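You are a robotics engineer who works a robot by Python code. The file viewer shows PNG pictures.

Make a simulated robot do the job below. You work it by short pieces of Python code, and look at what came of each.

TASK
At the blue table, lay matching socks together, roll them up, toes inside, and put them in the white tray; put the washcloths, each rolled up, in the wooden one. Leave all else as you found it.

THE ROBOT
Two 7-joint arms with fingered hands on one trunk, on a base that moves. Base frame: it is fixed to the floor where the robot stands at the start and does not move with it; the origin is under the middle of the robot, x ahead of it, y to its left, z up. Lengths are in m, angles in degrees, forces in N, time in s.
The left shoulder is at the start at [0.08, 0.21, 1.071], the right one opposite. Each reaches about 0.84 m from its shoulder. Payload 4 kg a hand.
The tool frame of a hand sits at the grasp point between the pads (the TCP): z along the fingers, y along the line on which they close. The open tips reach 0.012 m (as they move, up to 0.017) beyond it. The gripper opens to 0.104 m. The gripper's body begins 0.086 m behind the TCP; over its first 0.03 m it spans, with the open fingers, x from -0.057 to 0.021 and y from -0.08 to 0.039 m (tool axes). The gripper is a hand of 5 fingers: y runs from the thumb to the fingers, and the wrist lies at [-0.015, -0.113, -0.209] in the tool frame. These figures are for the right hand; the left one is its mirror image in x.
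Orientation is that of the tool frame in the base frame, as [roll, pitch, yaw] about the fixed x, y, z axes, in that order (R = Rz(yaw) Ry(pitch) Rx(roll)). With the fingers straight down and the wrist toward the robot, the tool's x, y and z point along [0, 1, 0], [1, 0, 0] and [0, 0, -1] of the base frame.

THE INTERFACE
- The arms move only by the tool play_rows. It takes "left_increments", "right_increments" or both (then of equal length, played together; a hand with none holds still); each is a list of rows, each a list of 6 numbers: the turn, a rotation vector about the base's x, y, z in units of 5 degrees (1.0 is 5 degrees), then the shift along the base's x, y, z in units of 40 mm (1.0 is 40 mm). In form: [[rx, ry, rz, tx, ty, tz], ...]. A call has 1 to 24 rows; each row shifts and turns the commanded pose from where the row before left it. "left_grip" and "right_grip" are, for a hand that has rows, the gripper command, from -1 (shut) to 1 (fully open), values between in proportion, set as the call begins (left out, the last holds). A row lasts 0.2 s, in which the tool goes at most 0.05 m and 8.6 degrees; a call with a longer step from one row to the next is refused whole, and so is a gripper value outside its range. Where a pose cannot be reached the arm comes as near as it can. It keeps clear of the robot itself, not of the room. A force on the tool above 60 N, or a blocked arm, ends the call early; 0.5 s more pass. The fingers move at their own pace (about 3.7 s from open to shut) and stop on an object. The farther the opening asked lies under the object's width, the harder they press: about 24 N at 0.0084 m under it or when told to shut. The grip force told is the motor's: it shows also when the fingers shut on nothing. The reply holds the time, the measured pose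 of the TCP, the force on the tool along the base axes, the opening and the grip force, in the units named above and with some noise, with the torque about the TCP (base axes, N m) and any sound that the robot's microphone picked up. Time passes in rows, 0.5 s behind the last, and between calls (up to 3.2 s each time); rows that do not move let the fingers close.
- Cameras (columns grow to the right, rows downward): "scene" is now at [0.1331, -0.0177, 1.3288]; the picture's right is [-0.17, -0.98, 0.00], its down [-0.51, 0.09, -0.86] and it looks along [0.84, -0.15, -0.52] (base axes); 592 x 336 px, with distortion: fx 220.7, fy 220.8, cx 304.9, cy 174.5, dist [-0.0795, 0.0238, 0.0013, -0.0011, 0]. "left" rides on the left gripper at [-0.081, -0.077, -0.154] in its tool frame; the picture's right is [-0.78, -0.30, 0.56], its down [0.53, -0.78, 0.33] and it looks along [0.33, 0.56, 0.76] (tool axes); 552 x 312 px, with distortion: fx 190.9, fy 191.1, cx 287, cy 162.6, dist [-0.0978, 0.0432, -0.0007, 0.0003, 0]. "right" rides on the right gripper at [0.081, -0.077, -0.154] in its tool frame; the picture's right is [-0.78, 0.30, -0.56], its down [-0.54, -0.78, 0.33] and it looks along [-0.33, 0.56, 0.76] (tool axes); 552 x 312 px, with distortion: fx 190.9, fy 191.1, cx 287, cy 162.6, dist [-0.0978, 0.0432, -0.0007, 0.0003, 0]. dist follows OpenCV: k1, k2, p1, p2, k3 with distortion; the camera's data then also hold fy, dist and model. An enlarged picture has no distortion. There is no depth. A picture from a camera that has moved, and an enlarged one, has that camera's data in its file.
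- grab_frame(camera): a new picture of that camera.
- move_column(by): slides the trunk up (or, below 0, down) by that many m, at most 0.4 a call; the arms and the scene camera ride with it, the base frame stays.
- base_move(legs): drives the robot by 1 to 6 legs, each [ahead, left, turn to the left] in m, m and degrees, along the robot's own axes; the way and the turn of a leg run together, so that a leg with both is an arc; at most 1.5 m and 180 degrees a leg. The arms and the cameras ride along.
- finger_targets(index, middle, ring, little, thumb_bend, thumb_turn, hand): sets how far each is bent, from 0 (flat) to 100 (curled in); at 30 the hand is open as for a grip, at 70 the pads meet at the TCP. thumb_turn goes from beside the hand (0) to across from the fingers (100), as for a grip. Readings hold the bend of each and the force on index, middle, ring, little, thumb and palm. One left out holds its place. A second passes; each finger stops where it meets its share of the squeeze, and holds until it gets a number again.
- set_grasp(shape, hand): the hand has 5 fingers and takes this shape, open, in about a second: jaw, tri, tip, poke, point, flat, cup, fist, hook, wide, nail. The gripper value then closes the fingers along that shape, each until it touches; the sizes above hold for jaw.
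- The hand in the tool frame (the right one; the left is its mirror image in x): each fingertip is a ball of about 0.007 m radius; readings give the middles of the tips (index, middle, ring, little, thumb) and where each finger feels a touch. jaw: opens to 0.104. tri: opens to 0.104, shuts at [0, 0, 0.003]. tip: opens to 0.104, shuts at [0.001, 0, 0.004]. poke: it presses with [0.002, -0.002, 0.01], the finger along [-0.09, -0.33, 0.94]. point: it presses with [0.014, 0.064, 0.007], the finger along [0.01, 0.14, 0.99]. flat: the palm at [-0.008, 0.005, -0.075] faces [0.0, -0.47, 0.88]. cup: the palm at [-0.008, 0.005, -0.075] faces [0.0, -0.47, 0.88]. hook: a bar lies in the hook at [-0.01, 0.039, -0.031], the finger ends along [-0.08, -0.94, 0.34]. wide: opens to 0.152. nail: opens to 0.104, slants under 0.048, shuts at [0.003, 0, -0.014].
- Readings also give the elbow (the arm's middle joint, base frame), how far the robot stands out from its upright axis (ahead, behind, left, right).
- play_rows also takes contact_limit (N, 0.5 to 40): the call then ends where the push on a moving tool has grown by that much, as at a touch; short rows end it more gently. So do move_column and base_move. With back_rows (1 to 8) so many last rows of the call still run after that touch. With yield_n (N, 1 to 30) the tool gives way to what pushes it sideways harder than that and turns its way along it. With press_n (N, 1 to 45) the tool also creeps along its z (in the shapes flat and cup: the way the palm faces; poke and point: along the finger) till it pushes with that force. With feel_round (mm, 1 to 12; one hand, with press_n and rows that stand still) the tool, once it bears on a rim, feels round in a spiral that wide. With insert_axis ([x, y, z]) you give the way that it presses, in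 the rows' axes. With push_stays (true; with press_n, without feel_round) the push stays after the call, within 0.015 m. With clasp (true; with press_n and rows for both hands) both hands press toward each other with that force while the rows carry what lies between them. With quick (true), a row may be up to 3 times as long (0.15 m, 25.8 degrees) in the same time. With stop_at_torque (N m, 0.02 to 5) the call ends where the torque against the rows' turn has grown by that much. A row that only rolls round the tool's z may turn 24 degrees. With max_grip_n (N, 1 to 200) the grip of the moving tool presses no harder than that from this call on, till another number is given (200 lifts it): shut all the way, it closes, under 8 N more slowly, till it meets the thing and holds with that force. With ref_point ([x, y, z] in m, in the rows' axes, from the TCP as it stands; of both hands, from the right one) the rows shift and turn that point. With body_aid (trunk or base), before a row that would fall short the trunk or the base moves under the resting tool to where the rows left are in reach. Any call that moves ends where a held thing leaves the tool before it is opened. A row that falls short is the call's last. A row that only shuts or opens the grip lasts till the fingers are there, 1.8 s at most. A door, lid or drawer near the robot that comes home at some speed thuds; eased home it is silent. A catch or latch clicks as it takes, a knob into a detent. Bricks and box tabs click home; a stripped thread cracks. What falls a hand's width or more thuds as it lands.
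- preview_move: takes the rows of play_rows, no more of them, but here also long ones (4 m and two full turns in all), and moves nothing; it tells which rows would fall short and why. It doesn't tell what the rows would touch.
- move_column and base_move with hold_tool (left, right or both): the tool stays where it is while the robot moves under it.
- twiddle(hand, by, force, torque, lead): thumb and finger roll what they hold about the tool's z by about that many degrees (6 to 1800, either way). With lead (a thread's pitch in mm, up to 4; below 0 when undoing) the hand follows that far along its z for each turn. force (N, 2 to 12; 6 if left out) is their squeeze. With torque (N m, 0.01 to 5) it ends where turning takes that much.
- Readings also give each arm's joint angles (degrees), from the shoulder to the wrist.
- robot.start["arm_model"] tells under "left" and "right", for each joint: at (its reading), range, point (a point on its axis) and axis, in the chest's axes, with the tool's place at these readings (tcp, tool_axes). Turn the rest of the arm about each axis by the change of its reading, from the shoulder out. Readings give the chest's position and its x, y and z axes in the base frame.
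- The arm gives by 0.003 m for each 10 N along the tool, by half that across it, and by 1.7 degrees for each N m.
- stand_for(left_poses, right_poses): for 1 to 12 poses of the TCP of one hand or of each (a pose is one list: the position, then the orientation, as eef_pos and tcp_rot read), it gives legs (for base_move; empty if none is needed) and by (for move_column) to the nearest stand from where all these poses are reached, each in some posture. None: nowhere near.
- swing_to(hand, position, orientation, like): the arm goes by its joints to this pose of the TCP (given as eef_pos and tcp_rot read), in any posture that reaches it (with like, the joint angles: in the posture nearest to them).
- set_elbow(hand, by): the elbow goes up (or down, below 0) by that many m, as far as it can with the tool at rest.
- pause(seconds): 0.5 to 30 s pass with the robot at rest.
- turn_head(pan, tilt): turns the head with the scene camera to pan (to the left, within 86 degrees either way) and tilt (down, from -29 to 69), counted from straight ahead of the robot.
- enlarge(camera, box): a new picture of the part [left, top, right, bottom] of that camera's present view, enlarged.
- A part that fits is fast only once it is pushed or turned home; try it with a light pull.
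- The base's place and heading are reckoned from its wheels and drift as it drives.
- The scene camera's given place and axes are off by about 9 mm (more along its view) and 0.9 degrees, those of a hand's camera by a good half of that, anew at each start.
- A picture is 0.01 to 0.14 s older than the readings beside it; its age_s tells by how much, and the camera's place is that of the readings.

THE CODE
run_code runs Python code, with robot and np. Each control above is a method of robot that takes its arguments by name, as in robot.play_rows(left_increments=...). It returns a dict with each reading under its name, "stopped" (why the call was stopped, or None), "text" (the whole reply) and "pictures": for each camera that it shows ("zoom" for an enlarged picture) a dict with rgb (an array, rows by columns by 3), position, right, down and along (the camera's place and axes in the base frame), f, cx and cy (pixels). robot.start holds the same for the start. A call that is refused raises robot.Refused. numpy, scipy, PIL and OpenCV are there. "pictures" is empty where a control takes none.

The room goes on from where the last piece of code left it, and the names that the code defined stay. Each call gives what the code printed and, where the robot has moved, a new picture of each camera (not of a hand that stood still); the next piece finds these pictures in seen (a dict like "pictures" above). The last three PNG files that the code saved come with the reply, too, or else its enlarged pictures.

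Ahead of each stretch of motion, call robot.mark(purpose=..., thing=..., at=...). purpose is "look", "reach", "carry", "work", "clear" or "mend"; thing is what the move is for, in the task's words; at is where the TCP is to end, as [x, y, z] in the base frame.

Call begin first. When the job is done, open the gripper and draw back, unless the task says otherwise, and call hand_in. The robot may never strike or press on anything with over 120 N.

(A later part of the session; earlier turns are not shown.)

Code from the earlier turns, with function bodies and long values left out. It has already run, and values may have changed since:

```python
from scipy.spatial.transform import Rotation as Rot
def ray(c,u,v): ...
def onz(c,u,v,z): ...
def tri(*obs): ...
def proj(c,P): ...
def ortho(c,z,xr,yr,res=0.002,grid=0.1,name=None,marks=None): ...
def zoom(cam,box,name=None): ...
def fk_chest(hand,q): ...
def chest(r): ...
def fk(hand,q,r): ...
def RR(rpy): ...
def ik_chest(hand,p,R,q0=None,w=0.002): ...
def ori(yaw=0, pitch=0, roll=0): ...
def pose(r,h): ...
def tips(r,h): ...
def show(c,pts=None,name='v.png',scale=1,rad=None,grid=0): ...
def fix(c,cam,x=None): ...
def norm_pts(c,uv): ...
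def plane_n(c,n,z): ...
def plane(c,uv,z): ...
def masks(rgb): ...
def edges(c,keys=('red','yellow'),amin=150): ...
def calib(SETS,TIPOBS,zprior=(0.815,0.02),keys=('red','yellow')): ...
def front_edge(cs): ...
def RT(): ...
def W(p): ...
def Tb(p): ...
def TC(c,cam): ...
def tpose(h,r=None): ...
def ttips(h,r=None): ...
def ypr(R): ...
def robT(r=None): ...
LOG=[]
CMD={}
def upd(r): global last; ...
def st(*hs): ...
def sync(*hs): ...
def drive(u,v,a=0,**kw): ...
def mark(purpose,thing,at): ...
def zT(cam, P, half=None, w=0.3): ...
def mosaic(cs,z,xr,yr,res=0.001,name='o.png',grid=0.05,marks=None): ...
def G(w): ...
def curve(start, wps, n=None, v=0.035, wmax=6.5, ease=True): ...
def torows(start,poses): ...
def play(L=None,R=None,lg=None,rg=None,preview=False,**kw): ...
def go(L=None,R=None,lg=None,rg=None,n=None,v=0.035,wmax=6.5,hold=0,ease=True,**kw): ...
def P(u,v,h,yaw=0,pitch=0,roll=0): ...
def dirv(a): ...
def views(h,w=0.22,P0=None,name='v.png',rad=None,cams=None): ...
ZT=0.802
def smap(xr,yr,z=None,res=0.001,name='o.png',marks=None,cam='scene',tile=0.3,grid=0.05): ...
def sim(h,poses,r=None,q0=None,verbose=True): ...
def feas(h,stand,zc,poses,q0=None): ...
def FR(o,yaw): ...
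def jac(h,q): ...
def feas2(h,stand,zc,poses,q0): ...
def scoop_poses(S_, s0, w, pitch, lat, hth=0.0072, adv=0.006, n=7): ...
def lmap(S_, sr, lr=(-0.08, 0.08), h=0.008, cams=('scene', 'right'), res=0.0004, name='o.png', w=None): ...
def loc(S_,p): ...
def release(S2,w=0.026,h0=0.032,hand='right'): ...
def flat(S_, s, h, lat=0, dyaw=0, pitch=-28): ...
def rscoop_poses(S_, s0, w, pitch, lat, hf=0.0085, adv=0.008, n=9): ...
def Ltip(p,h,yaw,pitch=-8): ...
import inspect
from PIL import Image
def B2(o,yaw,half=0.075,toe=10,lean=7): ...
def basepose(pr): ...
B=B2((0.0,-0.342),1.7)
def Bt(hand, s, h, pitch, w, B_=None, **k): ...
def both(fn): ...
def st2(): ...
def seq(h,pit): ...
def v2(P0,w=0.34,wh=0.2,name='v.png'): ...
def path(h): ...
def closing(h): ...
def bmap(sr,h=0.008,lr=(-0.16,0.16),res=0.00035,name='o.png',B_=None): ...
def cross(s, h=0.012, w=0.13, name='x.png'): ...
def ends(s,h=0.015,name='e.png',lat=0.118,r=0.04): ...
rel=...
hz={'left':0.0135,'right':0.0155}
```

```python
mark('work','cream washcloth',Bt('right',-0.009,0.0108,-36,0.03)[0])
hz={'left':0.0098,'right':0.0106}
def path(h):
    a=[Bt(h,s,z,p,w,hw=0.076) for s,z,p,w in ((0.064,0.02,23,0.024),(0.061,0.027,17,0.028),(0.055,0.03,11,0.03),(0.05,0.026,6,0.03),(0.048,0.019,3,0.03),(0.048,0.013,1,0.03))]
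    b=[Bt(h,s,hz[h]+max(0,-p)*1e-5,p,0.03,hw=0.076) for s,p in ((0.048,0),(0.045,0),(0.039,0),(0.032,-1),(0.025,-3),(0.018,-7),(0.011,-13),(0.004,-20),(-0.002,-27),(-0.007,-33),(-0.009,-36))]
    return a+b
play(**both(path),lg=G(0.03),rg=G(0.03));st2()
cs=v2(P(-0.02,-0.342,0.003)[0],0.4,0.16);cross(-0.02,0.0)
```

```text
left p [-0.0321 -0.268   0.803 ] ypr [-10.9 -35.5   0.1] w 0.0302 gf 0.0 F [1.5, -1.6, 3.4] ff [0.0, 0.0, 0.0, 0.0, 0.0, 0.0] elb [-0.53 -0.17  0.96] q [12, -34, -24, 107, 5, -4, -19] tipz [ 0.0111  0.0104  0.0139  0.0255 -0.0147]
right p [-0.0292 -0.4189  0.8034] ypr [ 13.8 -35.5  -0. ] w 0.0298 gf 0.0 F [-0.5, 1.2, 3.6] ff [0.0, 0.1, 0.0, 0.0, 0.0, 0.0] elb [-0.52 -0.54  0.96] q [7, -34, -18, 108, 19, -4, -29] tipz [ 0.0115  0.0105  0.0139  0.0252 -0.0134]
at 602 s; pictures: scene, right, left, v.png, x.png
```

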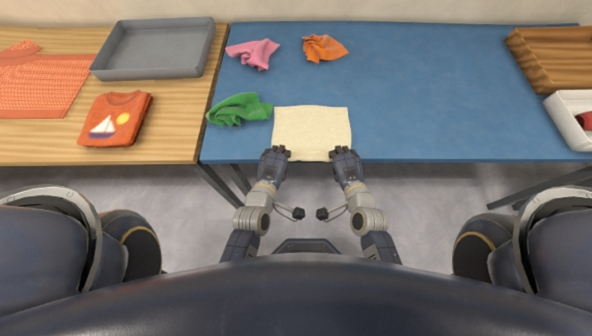

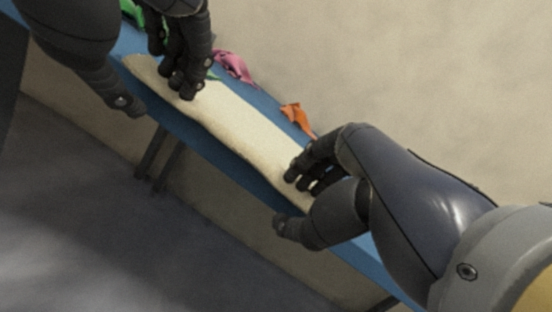

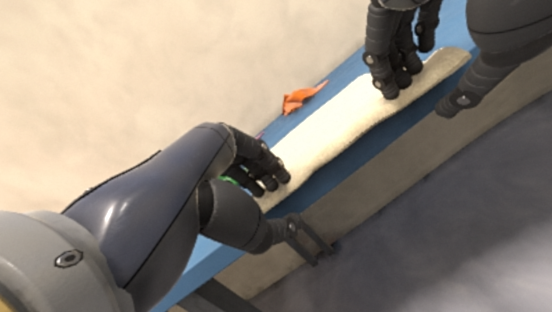

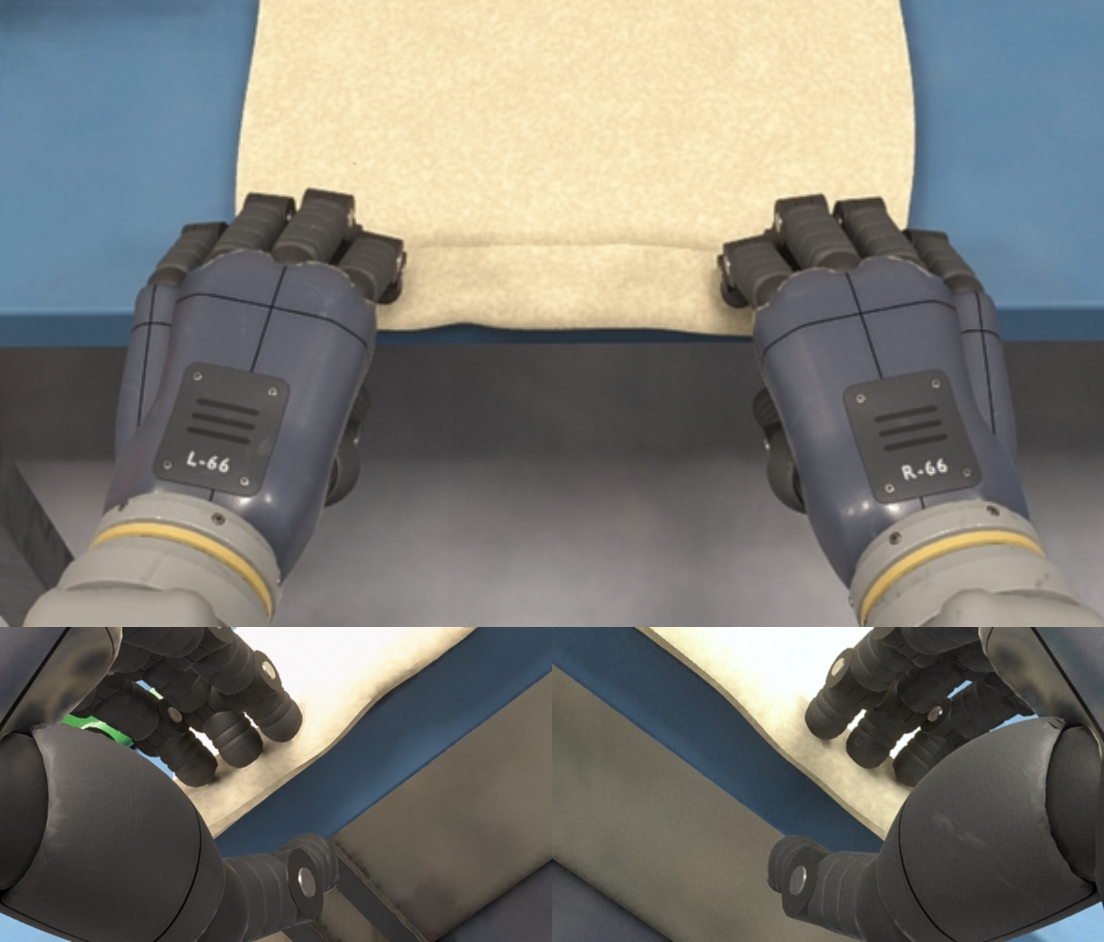

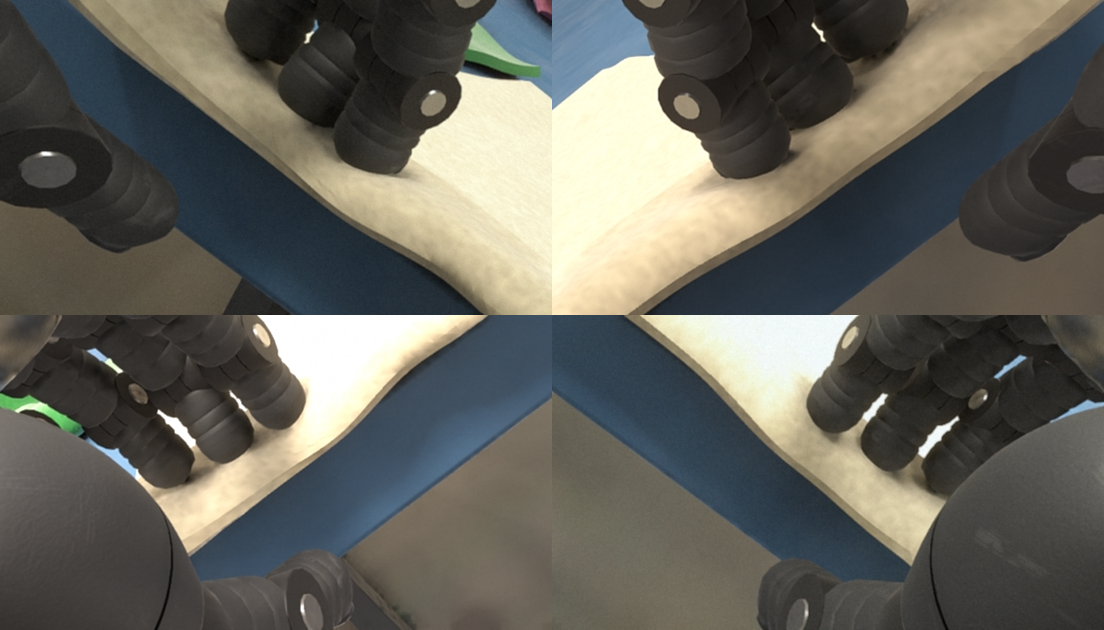

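```python
def closing(h,s=-0.012,z0=0.0108,z1=0.0135,w0=0.03,w1=0.003,n=7,**k):
    out=[]
    for i in range(1,n+1):
        f=min(1,i/((w0-w1)/0.0056+0.6));out.append(Bt(h,s,z0+(z1-z0)*f**2,-36,w0*(1-f)+w1*f,**k))
    return out
play(**both(lambda h:closing(h,hw=0.076)),lg=-1,rg=-1,max_grip_n=9);st2()
cross(-0.02,0.005,name='x0.png')
go(**both(lambda h:[B(h,-0.018,0.024,-22,hw=0.076),B(h,-0.008,0.036,2,hw=0.0765),B(h,0.008,0.036,26,hw=0.077),B(h,0.02,0.028,44,hw=0.077),B(h,0.026,0.022,52,hw=0.077)]),v=0.014,wmax=7);st2()
cross(0.02,0.02);bmap((-0.04,0.09),h=0.012)
```

```text
left p [-0.025  -0.2673  0.814 ] ypr [-11.  -35.3   0. ] w 0.0 gf 8.5 F [-0.2, -1.1, 1.4] ff [0.0, 0.0, 0.0, 0.0, 0.0, 0.0] elb [-0.53 -0.17  0.96] q [14, -33, -25, 109, 5, -7, -19] tipz [0.0104 0.0105 0.0123 0.0225 0.0033]
right p [-0.022  -0.4187  0.8142] ypr [ 13.8 -35.4   0.1] w 0.0 gf 8.8 F [-1.0, 0.8, 4.3] ff [0.1, 0.1, 0.0, 0.1, 0.1, 0.0] elb [-0.52 -0.53  0.96] q [10, -33, -19, 110, 18, -8, -29] tipz [0.0096 0.0103 0.012  0.0231 0.005 ]
left p [ 0.0235 -0.2653  0.8238] ypr [-14.8  50.8 -20. ] w 0.0 gf 8.9 F [-0.8, -0.1, 1.0] ff [0.1, 0.0, 0.1, 0.0, 0.0, 0.1] elb [-0.15 -0.07  0.99] q [12, 48, -46, 59, 51, -104, 27] tipz [0.02   0.0161 0.016  0.0189 0.0253]
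right p [ 0.0269 -0.4182  0.8232] ypr [17.8 51.1 19.8] w 0.0 gf 9.1 F [-1.7, 0.2, 3.1] ff [0.0, 0.0, 0.1, 0.0, 0.1, 0.1] elb [-0.14 -0.6   0.98] q [12, 46, -41, 60, 46, -107, 24] tipz [0.0194 0.0125 0.0152 0.0176 0.0227]
at 615 s; pictures: scene, right, left, x0.png, x.png, o.png
```

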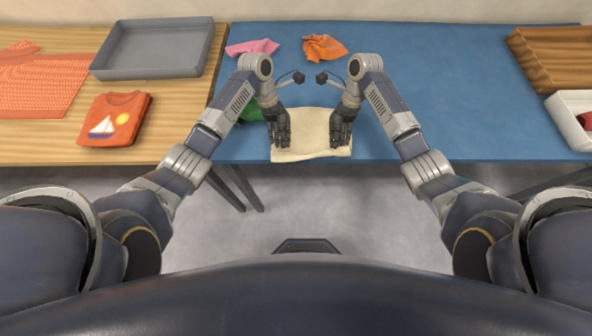

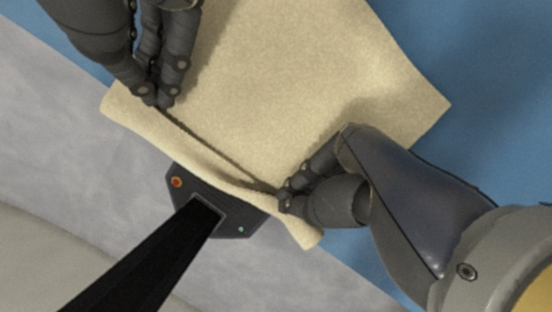

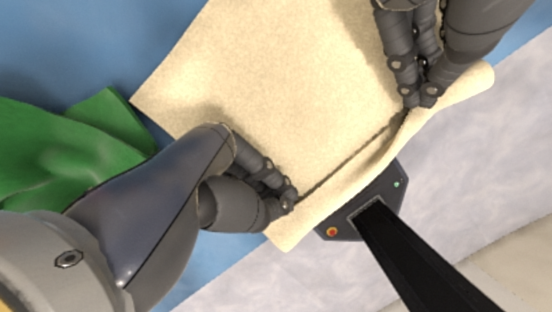

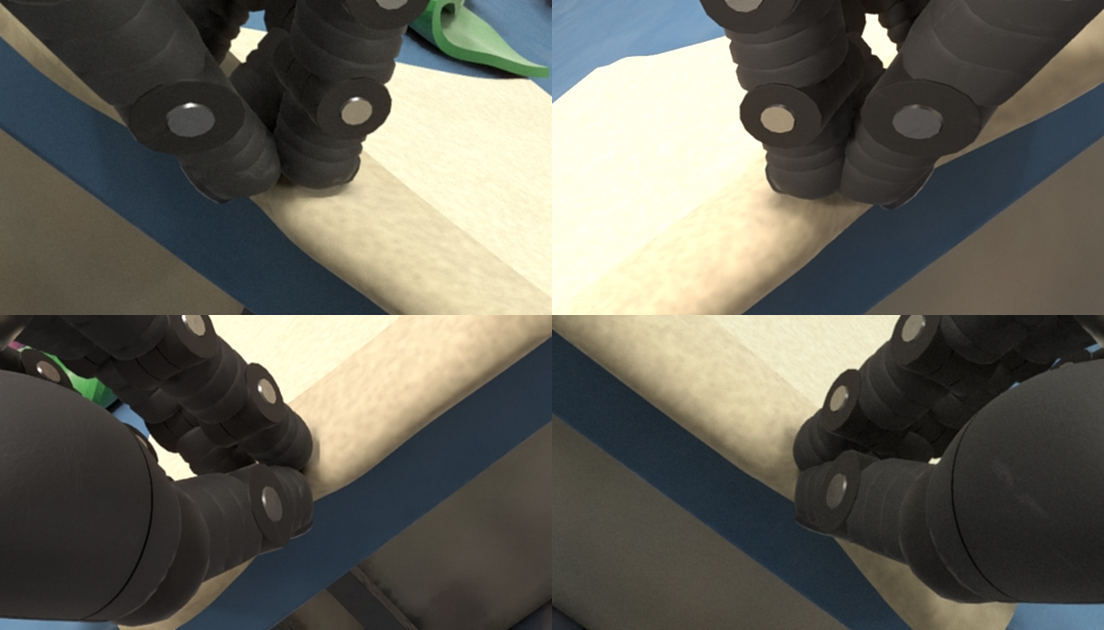

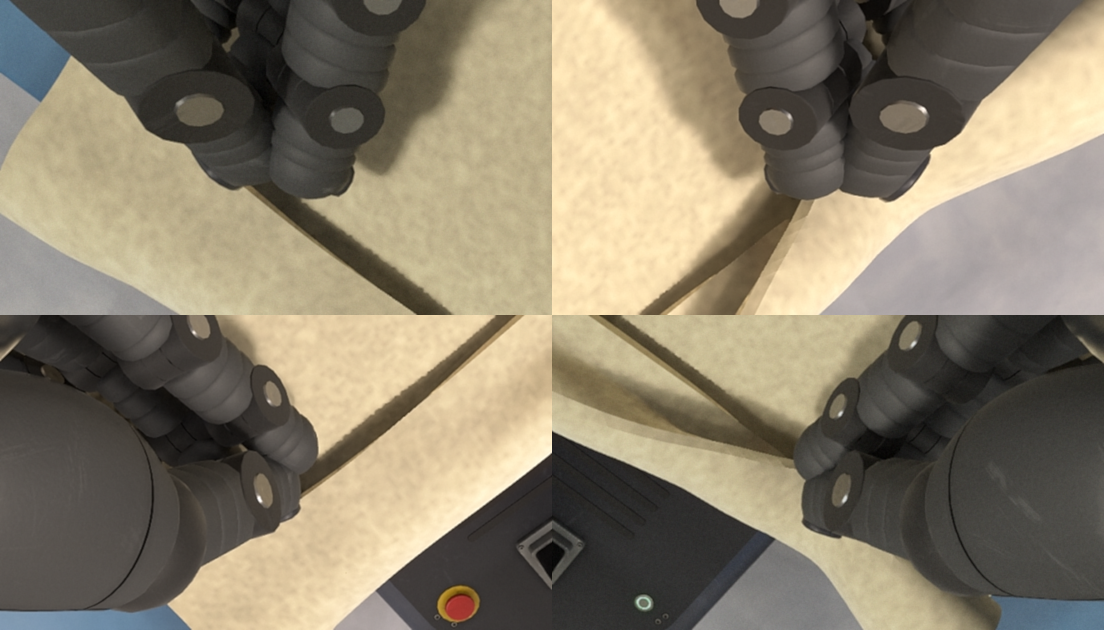

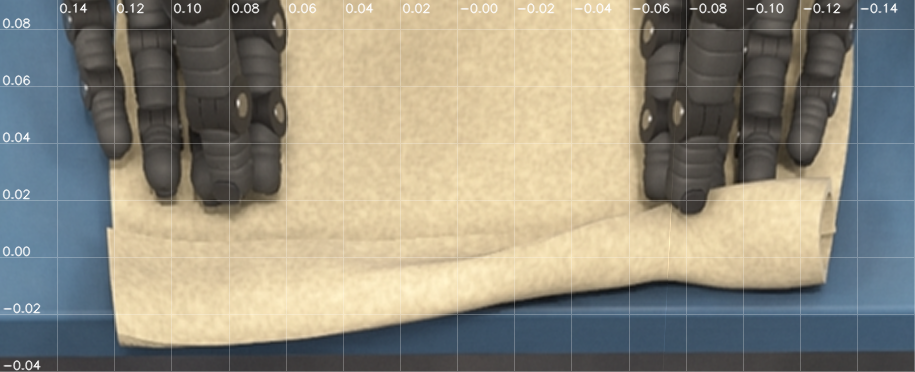

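```python
mark('mend','cream washcloth',Bt('left',-0.013,0.0105,-38,0.03)[0])
h='left'
go(L=[Bt(h,0.024,0.032,34,0.015,hw=0.078),Bt(h,0.008,0.036,6,0.03,hw=0.078),Bt(h,-0.002,0.026,-20,0.03,hw=0.078),Bt(h,-0.004,0.0102,-32,0.03,hw=0.078),Bt(h,-0.013,0.0102,-38,0.03,hw=0.078)],lg=G(0.03),v=0.014,wmax=7.5);st2()
cross(-0.02,0.005);bmap((-0.06,0.07),h=0.008)
```

```text
left p [-0.0358 -0.2654  0.8014] ypr [-11.4 -37.4   0.9] w 0.0314 gf 0.0 F [1.1, -0.7, 1.3] ff [0.0, 0.0, 0.1, 0.1, 0.0, 0.0] elb [-0.54 -0.16  0.96] q [9, -34, -22, 106, 5, 0, -19] tipz [ 0.0096  0.0105  0.0139  0.0253 -0.0167]
right p [ 0.0269 -0.4182  0.8231] ypr [17.8 51.  19.8] w 0.0 gf 8.7 F [-1.7, 0.6, 3.2] ff [0.0, 0.1, 0.0, 0.0, 0.0, 0.0] elb [-0.14 -0.6   0.98] q [12, 46, -41, 59, 46, -106, 23] tipz [0.0193 0.0124 0.0151 0.0175 0.0226]
at 620 s; pictures: scene, left, x.png, o.png
```

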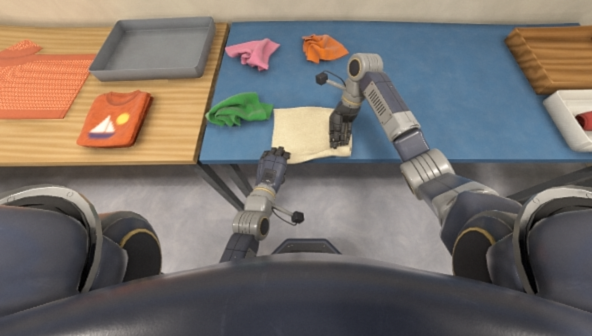

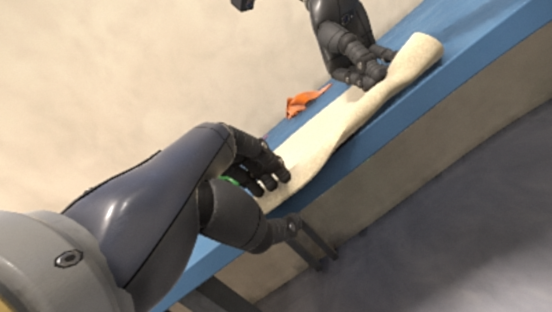

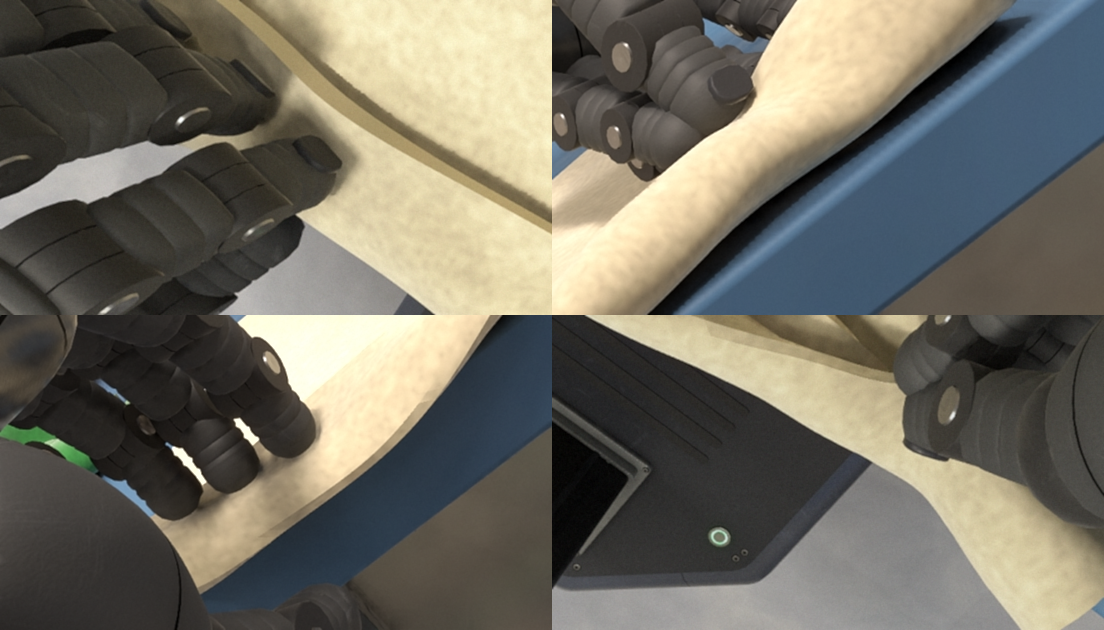

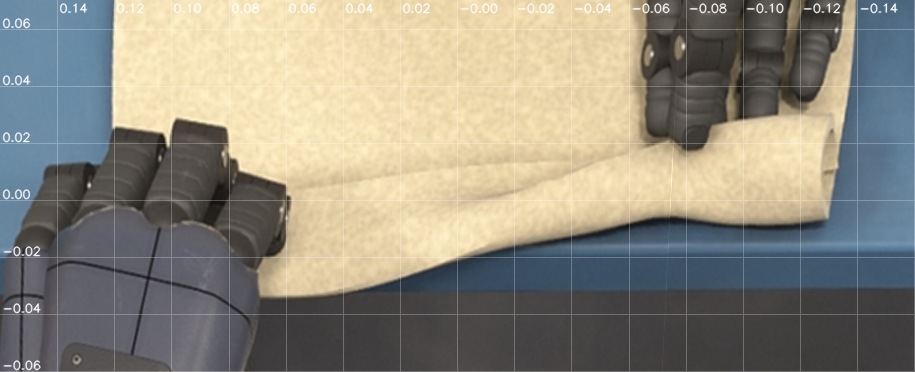

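```python
out=[]
for i in range(1,8):
    f=min(1,i/5.4);out.append(Bt('left',-0.0135,0.0105+0.003*f**2,-38-7*min(1,i/3),0.03*(1-f)+0.004*f,hw=0.078))
play(L=out,lg=-1,max_grip_n=9);st('left')
cross(-0.02,0.005,w=0.1)
```

```text
left p [-0.0252 -0.2658  0.8122] ypr [-12.3 -44.    3.1] w 0.0 gf 8.9 F [-0.3, -2.5, 0.7] ff [0.0, 0.1, 0.1, 0.0, 0.0, 0.0] elb [-0.53 -0.15  0.96] q [7, -33, -21, 103, 5, 10, -18] tipz [ 0.0086  0.0111  0.012   0.0215 -0.0017]
at 621 s; pictures: scene, left, x.png
```

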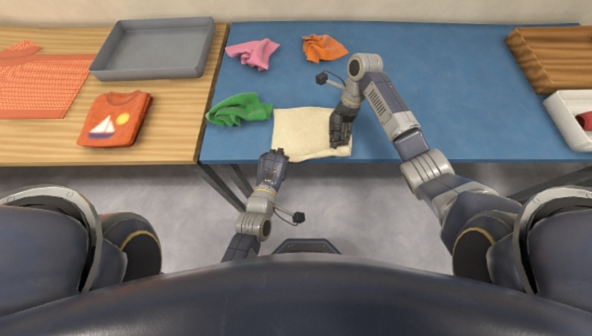

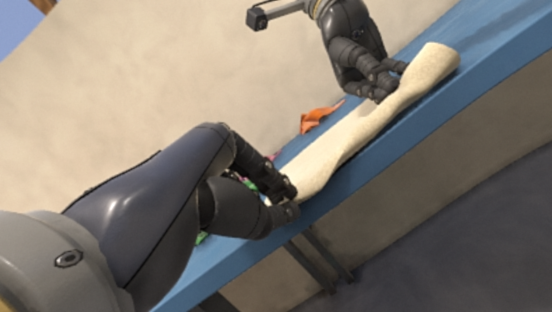

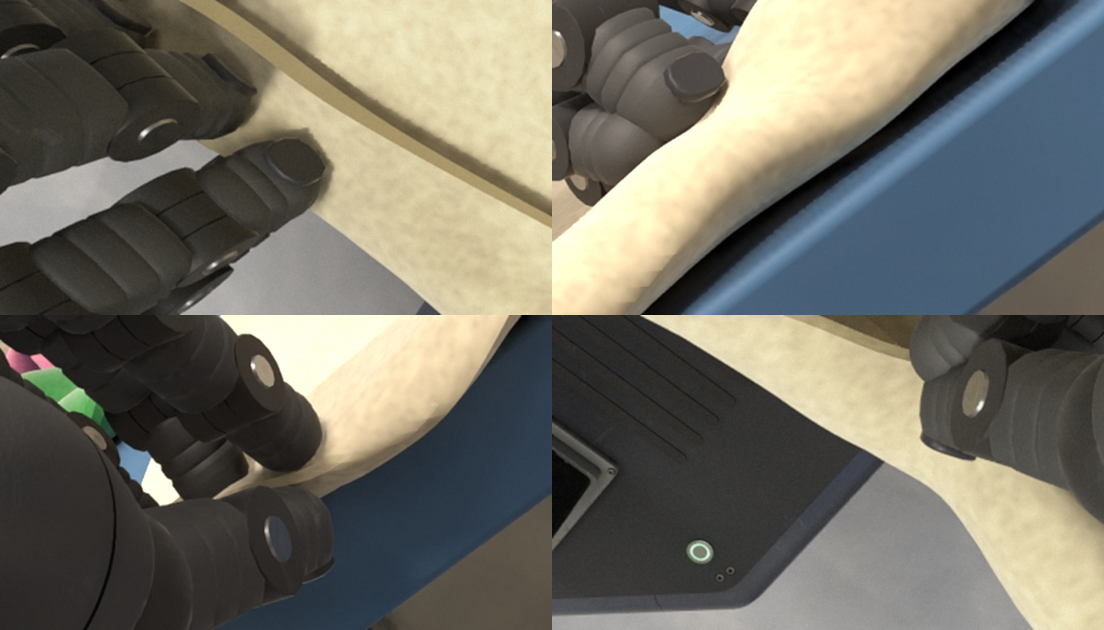

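```python
mark('work','cream washcloth',B('right',0.038,0.021,52)[0])
h='left';Lw=[B(h,-0.02,0.026,-26,hw=0.077),B(h,-0.01,0.04,0,hw=0.077),B(h,0.008,0.043,26,hw=0.077),B(h,0.024,0.032,44,hw=0.077),B(h,0.033,0.021,52,hw=0.077)]
h='right';Rw=[B(h,0.023,0.028,46,hw=0.077),B(h,0.016,0.039,36,hw=0.077),B(h,0.018,0.044,34,hw=0.077),B(h,0.03,0.033,45,hw=0.077),B(h,0.039,0.021,52,hw=0.077)]
def seg(start,wps,ns):
    out=[];a=start
    for b,n in zip(wps,ns):
        out+=curve(a,[b],n,ease=False);a=b
    return out
ns=[3,4,4,3,3]
play(L=seg(CMD['left'],Lw,ns),R=seg(CMD['right'],Rw,ns));st2()
cross(0.025,0.02);bmap((-0.04,0.09),h=0.012)
```

```text
left p [ 0.0308 -0.2646  0.8218] ypr [-14.4  50.7 -19.7] w 0.0 gf 9.3 F [-0.9, -1.2, 4.2] ff [0.0, 0.0, 0.0, 0.1, 0.1, 0.0] elb [-0.14 -0.07  0.99] q [11, 49, -45, 56, 50, -103, 26] tipz [0.0169 0.0142 0.0134 0.0163 0.0276]
right p [ 0.0402 -0.4178  0.8228] ypr [17.9 50.9 19.9] w 0.0 gf 8.7 F [-2.8, -0.5, 4.7] ff [0.0, 0.0, 0.1, 0.1, 0.1, 0.0] elb [-0.13 -0.6   0.99] q [11, 49, -41, 55, 47, -105, 22] tipz [0.0196 0.0121 0.0148 0.0171 0.0223]
at 626 s; pictures: scene, right, left, x.png, o.png
```

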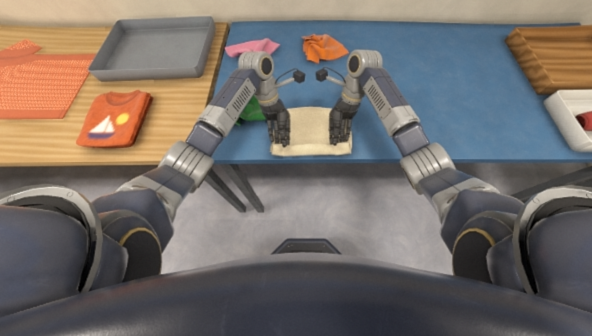

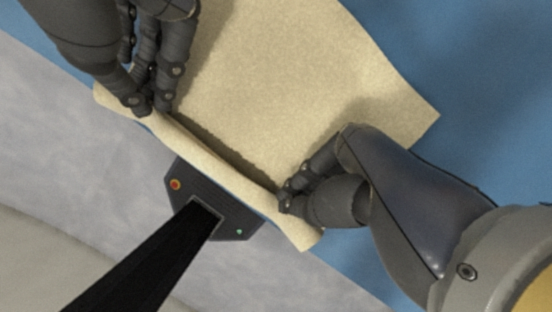

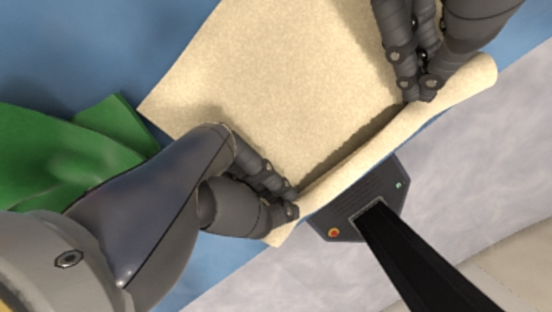

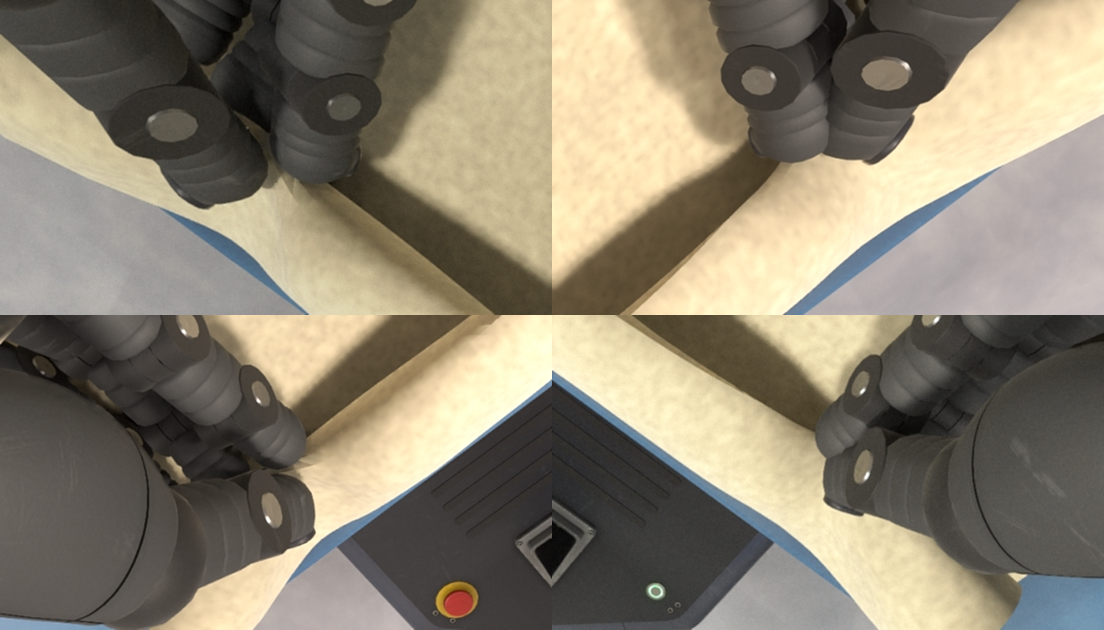

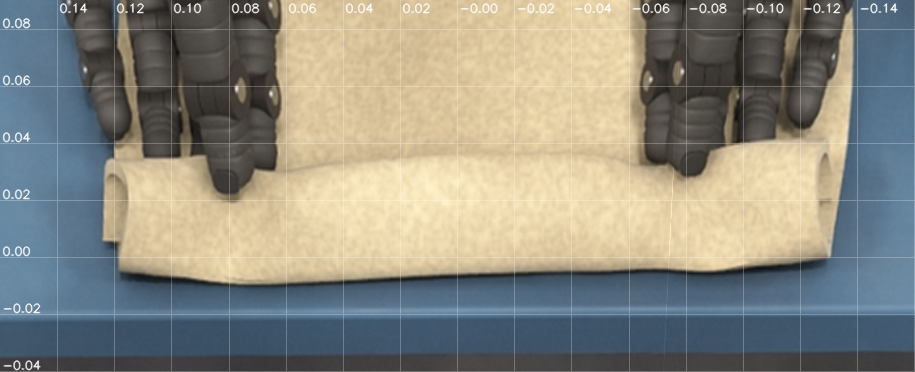

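```python
def Bth(hand,s,h,pitch,w,B_=None,**k):
    # pose that puts the thumb tip at (s,h)
    p,R=(B_ or B)(hand,s,h,pitch,**k);d=R@np.array([0,-(w+0.015)/2,0.004]);o0=(B_ or B)(hand,0,0)[0];f=(B_ or B)(hand,1,0)[0]-o0
    return (p-(d@f)*f-[0,0,d[2]],R)
s0={'left':0.0245,'right':0.031}
rel=[(0.001,0.027,46,0.004),(0.002,0.026,38,0.009),(0.004,0.024,30,0.013),(0.005,0.022,22,0.014),(0.006,0.020,14,0.014),(0.007,0.018,6,0.014),(0.007,0.017,0,0.014)]
play(**both(lambda h:[Bth(h,s0[h]+s,z,p,w,hw=0.077) for s,z,p,w in rel]),lg=G(0.014),rg=G(0.014));st2()
cross(0.025,0.02);bmap((-0.04,0.09),h=0.012)
```

```text
left p [ 0.0443 -0.2642  0.8219] ypr [-8.2  0.  -7. ] w 0.0134 gf 3.1 F [0.0, -1.1, 1.6] ff [0.0, 0.1, 0.1, 0.0, 0.0, 0.0] elb [-0.3  -0.07  0.91] q [36, 16, -61, 102, 8, -73, 22] tipz [0.0179 0.0155 0.0164 0.0272 0.0188]
right p [ 0.0538 -0.4182  0.8215] ypr [11.7  0.3  6.9] w 0.0136 gf 5.0 F [-1.3, 0.3, 0.5] ff [0.0, 0.1, 0.0, 0.0, 0.1, 0.0] elb [-0.3  -0.6   0.91] q [34, 15, -54, 102, 10, -73, 16] tipz [0.0166 0.0153 0.0169 0.0272 0.0187]
at 629 s; pictures: scene, right, left, x.png, o.png
```

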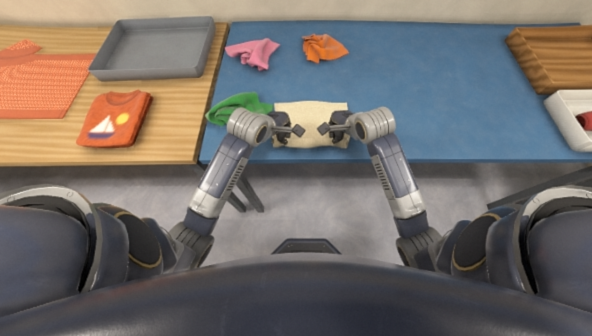

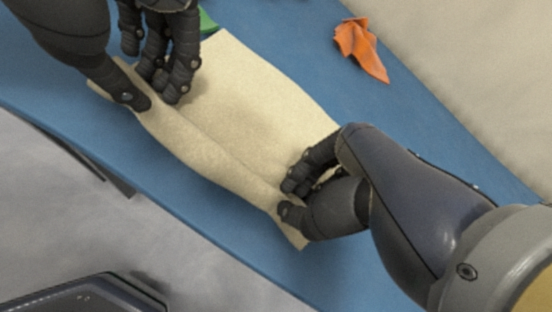

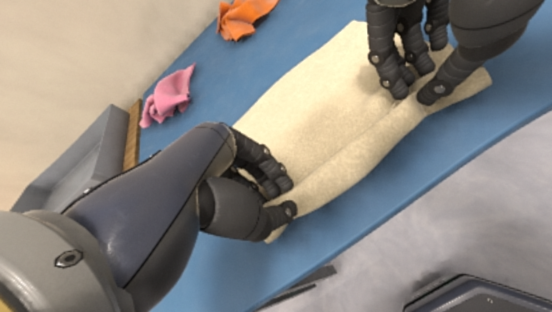

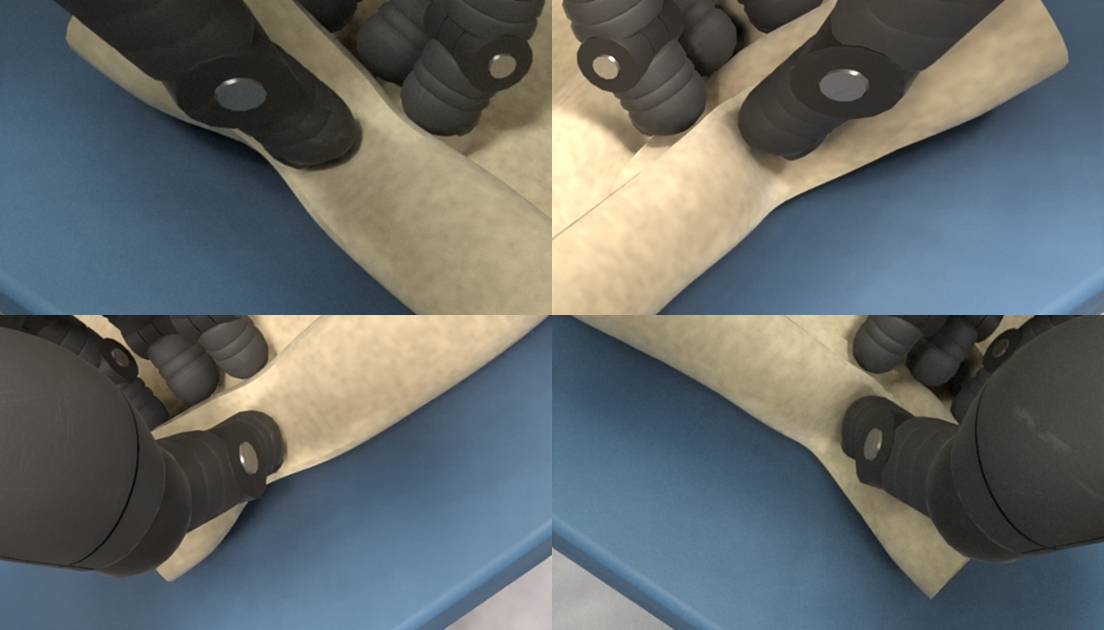

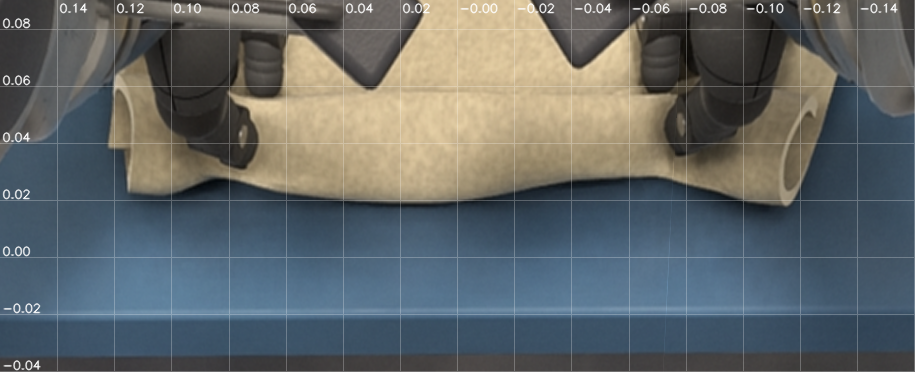

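```python
bmap((-0.02,0.28),h=0.004,res=0.0004);ends(0.04,0.018)
ims=[show(zT(c,B('left',0.05,0.012,hw=k)[0],w=0.13),None,None) for c,k in (('right',0.02),('left',-0.02))]
Image.fromarray(np.hstack(ims)).save('x.png')
print(ttips('left').round(3),ttips('right').round(3))
```

```text
[[ 0.055 -0.272  0.82 ]
 [ 0.061 -0.256  0.818]
 [ 0.058 -0.239  0.818]
 [ 0.063 -0.223  0.829]
 [ 0.037 -0.264  0.821]] [[ 0.063 -0.41   0.819]
 [ 0.07  -0.426  0.817]
 [ 0.07  -0.443  0.819]
 [ 0.076 -0.458  0.829]
 [ 0.047 -0.418  0.821]]
at 629 s; pictures: o.png, e.png, x.png
```

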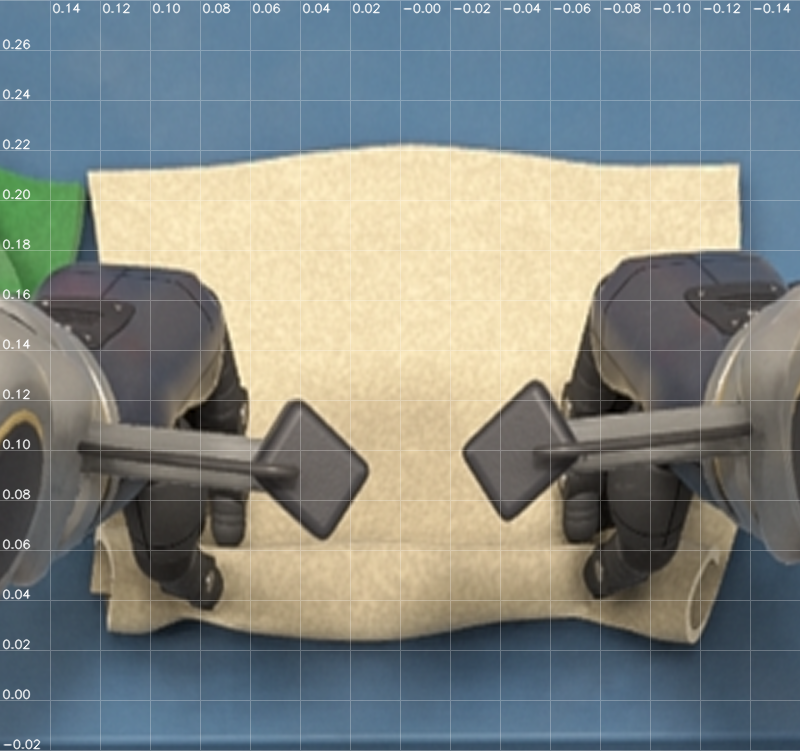

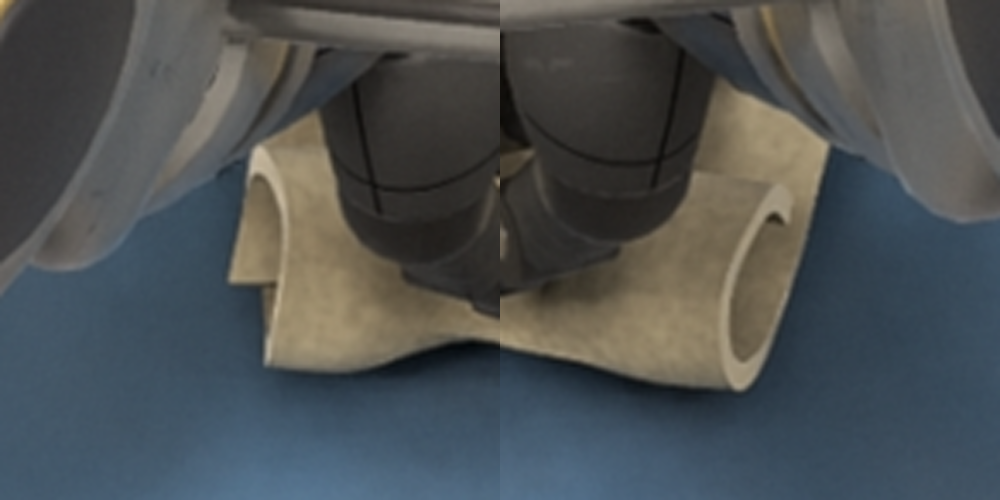

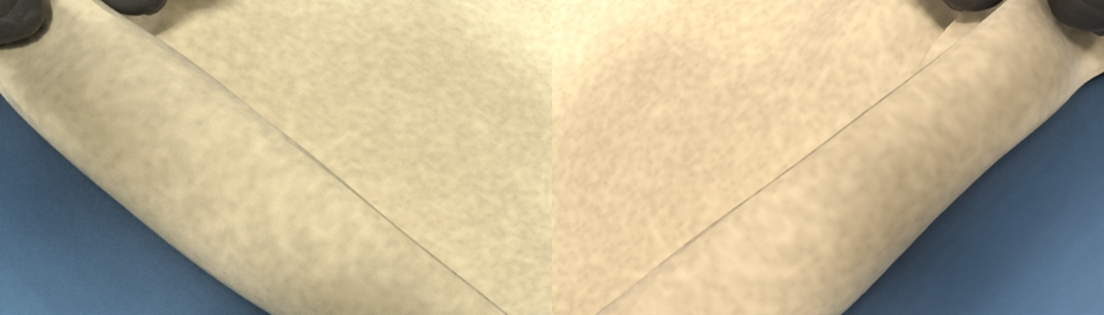

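```python
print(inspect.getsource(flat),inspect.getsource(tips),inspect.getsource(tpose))
for r in LOG[::-1]:
    if r['clock']<551:
        p,R=tpose('left',r) if 'r' in inspect.signature(tpose).parameters else (None,None)
        t=(ttips('left',r)-p)@R;print(t.round(4))
        a=np.array([0,0.88,0.47]);nn=np.array([0,-0.47,0.88]);d=t-[0.008,0.005,-0.075]
        print(np.c_[d[:,0],d@a,d@nn].round(4));print({k:v for k,v in r.items() if k.startswith('left') and ('bend' in k or 'finger' in k)})
        break
```

```text
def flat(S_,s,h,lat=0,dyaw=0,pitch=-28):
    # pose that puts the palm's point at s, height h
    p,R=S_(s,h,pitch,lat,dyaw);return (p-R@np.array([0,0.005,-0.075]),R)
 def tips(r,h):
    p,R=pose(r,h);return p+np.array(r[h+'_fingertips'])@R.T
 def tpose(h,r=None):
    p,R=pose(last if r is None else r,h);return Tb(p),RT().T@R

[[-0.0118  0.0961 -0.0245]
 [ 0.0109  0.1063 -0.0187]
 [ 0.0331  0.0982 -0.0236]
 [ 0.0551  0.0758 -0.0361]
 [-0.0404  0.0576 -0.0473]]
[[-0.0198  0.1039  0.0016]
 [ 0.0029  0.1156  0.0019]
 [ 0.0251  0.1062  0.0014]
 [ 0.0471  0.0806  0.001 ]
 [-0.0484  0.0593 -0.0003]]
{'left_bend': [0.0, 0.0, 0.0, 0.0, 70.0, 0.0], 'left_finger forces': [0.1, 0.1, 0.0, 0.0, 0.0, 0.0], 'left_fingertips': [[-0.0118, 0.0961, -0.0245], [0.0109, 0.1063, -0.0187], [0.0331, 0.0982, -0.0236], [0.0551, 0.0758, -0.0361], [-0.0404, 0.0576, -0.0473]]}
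at 629 s; pictures: none, as the robot has not moved
```

```python
def Bf(hand,s,h,pitch=-28,hw=0.088,to=15,B_=None):
    # flat hand: palm point at (s,h); toe-in about the vertical
    B_=B_ or B;k=1 if hand=='right' else -1
    p,Rb=B_(hand,s,h,pitch,hw=hw,to=0,le=0);R=Rot.from_euler('z',k*to,degrees=True).as_matrix()@Rb
    return (p-R@np.array([-0.008*k,0.005,-0.075]),R)
mark('work','cream washcloth',Bf('right',-0.05,0.03)[0])
go(R=[B('right',0.054,0.032,0,hw=0.077),B('right',0.04,0.05,-8,hw=0.079),Bf('right',-0.045,0.095,-20)],rg=G(0.04),v=0.02)
upd(robot.set_grasp(shape='flat',hand='right'));sync('right');st2()
bmap((-0.02,0.12),h=0.012);ends(0.04,0.018)
ims=[show(zT(c,B('right',0.04,0.02,hw=0.05)[0],w=0.2),None,None) for c in ('left','right')]
Image.fromarray(np.hstack(ims)).save('x.png')
```

```text
left p [ 0.0437 -0.2641  0.8216] ypr [-8.2  0.2 -7. ] w 0.0127 gf 0.8 F [-0.7, -1.4, -0.1] ff [0.0, 0.0, 0.1, 0.0, 0.0, 0.0] elb [-0.3  -0.07  0.91] q [36, 16, -61, 102, 8, -73, 22] tipz [0.0178 0.0139 0.0161 0.027  0.0168]
right p [-0.0248 -0.4181  0.8231] ypr [ 16.6 -19.8   0.1] w 0.096 gf 0.0 F [-1.0, -1.2, 0.2] ff [0.0, 0.0, 0.0, 0.1, 0.0, 0.0] elb [-0.49 -0.5   0.94] q [26, -28, -32, 118, 3, -39, -22] tipz [0.0713 0.068  0.0721 0.0743 0.0812]
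at 632 s; pictures: scene, right, o.png, e.png, x.png
```

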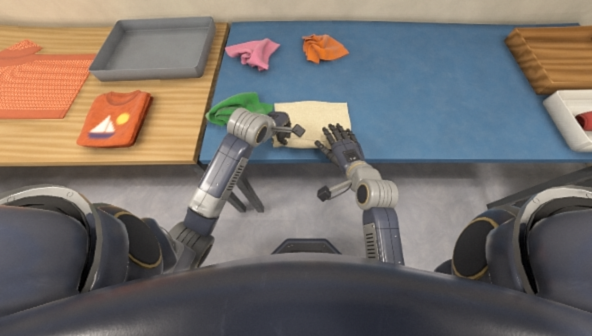

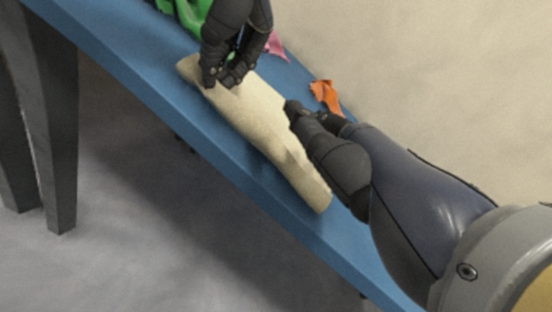

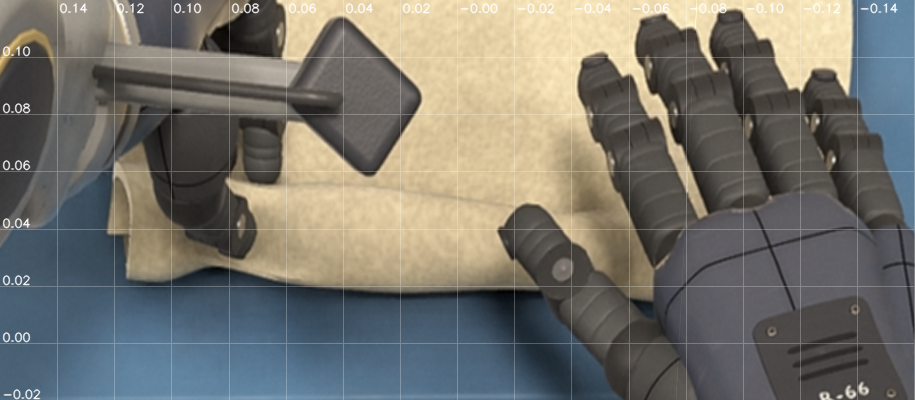

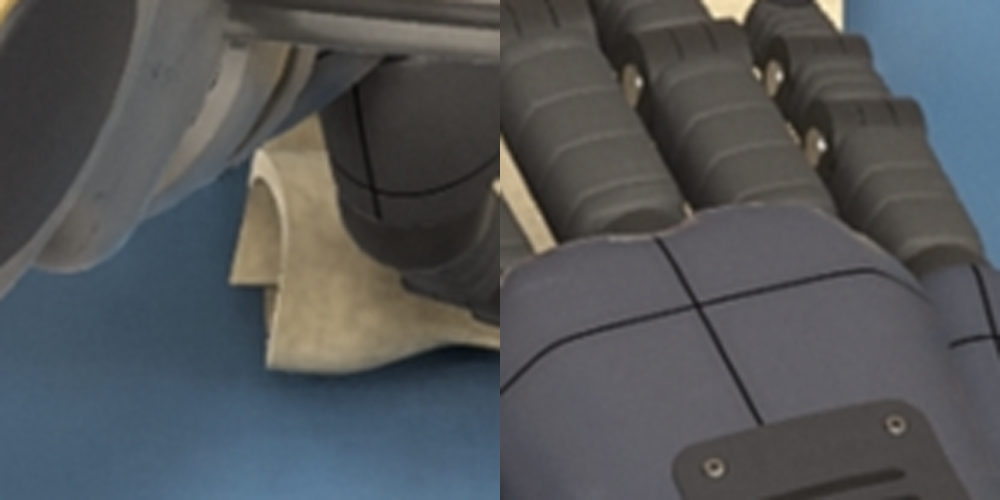

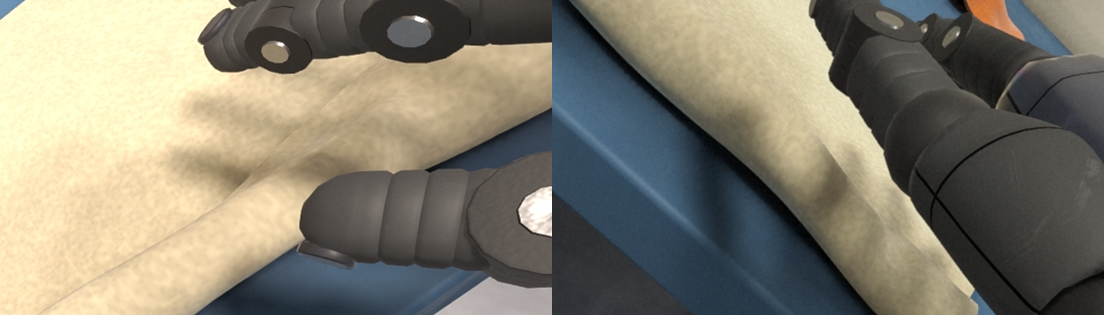

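```python
ims=[show(zT(c,B('right',0.04,0.012,hw=k)[0],w=w),None,None) for c,k,w in (('left',0.07,0.16),('right',0.07,0.16),('left',0.0,0.16),('right',0.0,0.16))]
Image.fromarray(np.vstack([np.hstack(ims[:2]),np.hstack(ims[2:])])).save('x.png')
def hmap(cam,sr,h=0.008,lr=(-0.16,0.16),res=0.00035,name='h.png'):
    o=(B('left',0,0)[0]+B('right',0,0)[0])/2;d=B('left',1,0)[0]-B('left',0,0)[0];l=np.cross([0,0,1],d);M=np.stack([d,l,[0,0,1]],1);cs=[]
    for la in np.linspace(lr[0],lr[1],7)[1::2]:
        try: c=dict(zT(cam,o+np.mean(sr)*d+la*l+[0,0,h],w=0.2))
        except Exception as e: continue
        c['position']=(c['position']-o*[1,1,0])@M
        for k in ('right','down','along'): c[k]=c[k]@M
        cs.append(c)
    mosaic(cs,ZT+h,sr,lr,res,name,0.02)
hmap('left',(-0.02,0.1))
```

```text
at 632 s; pictures: x.png, h.png
```

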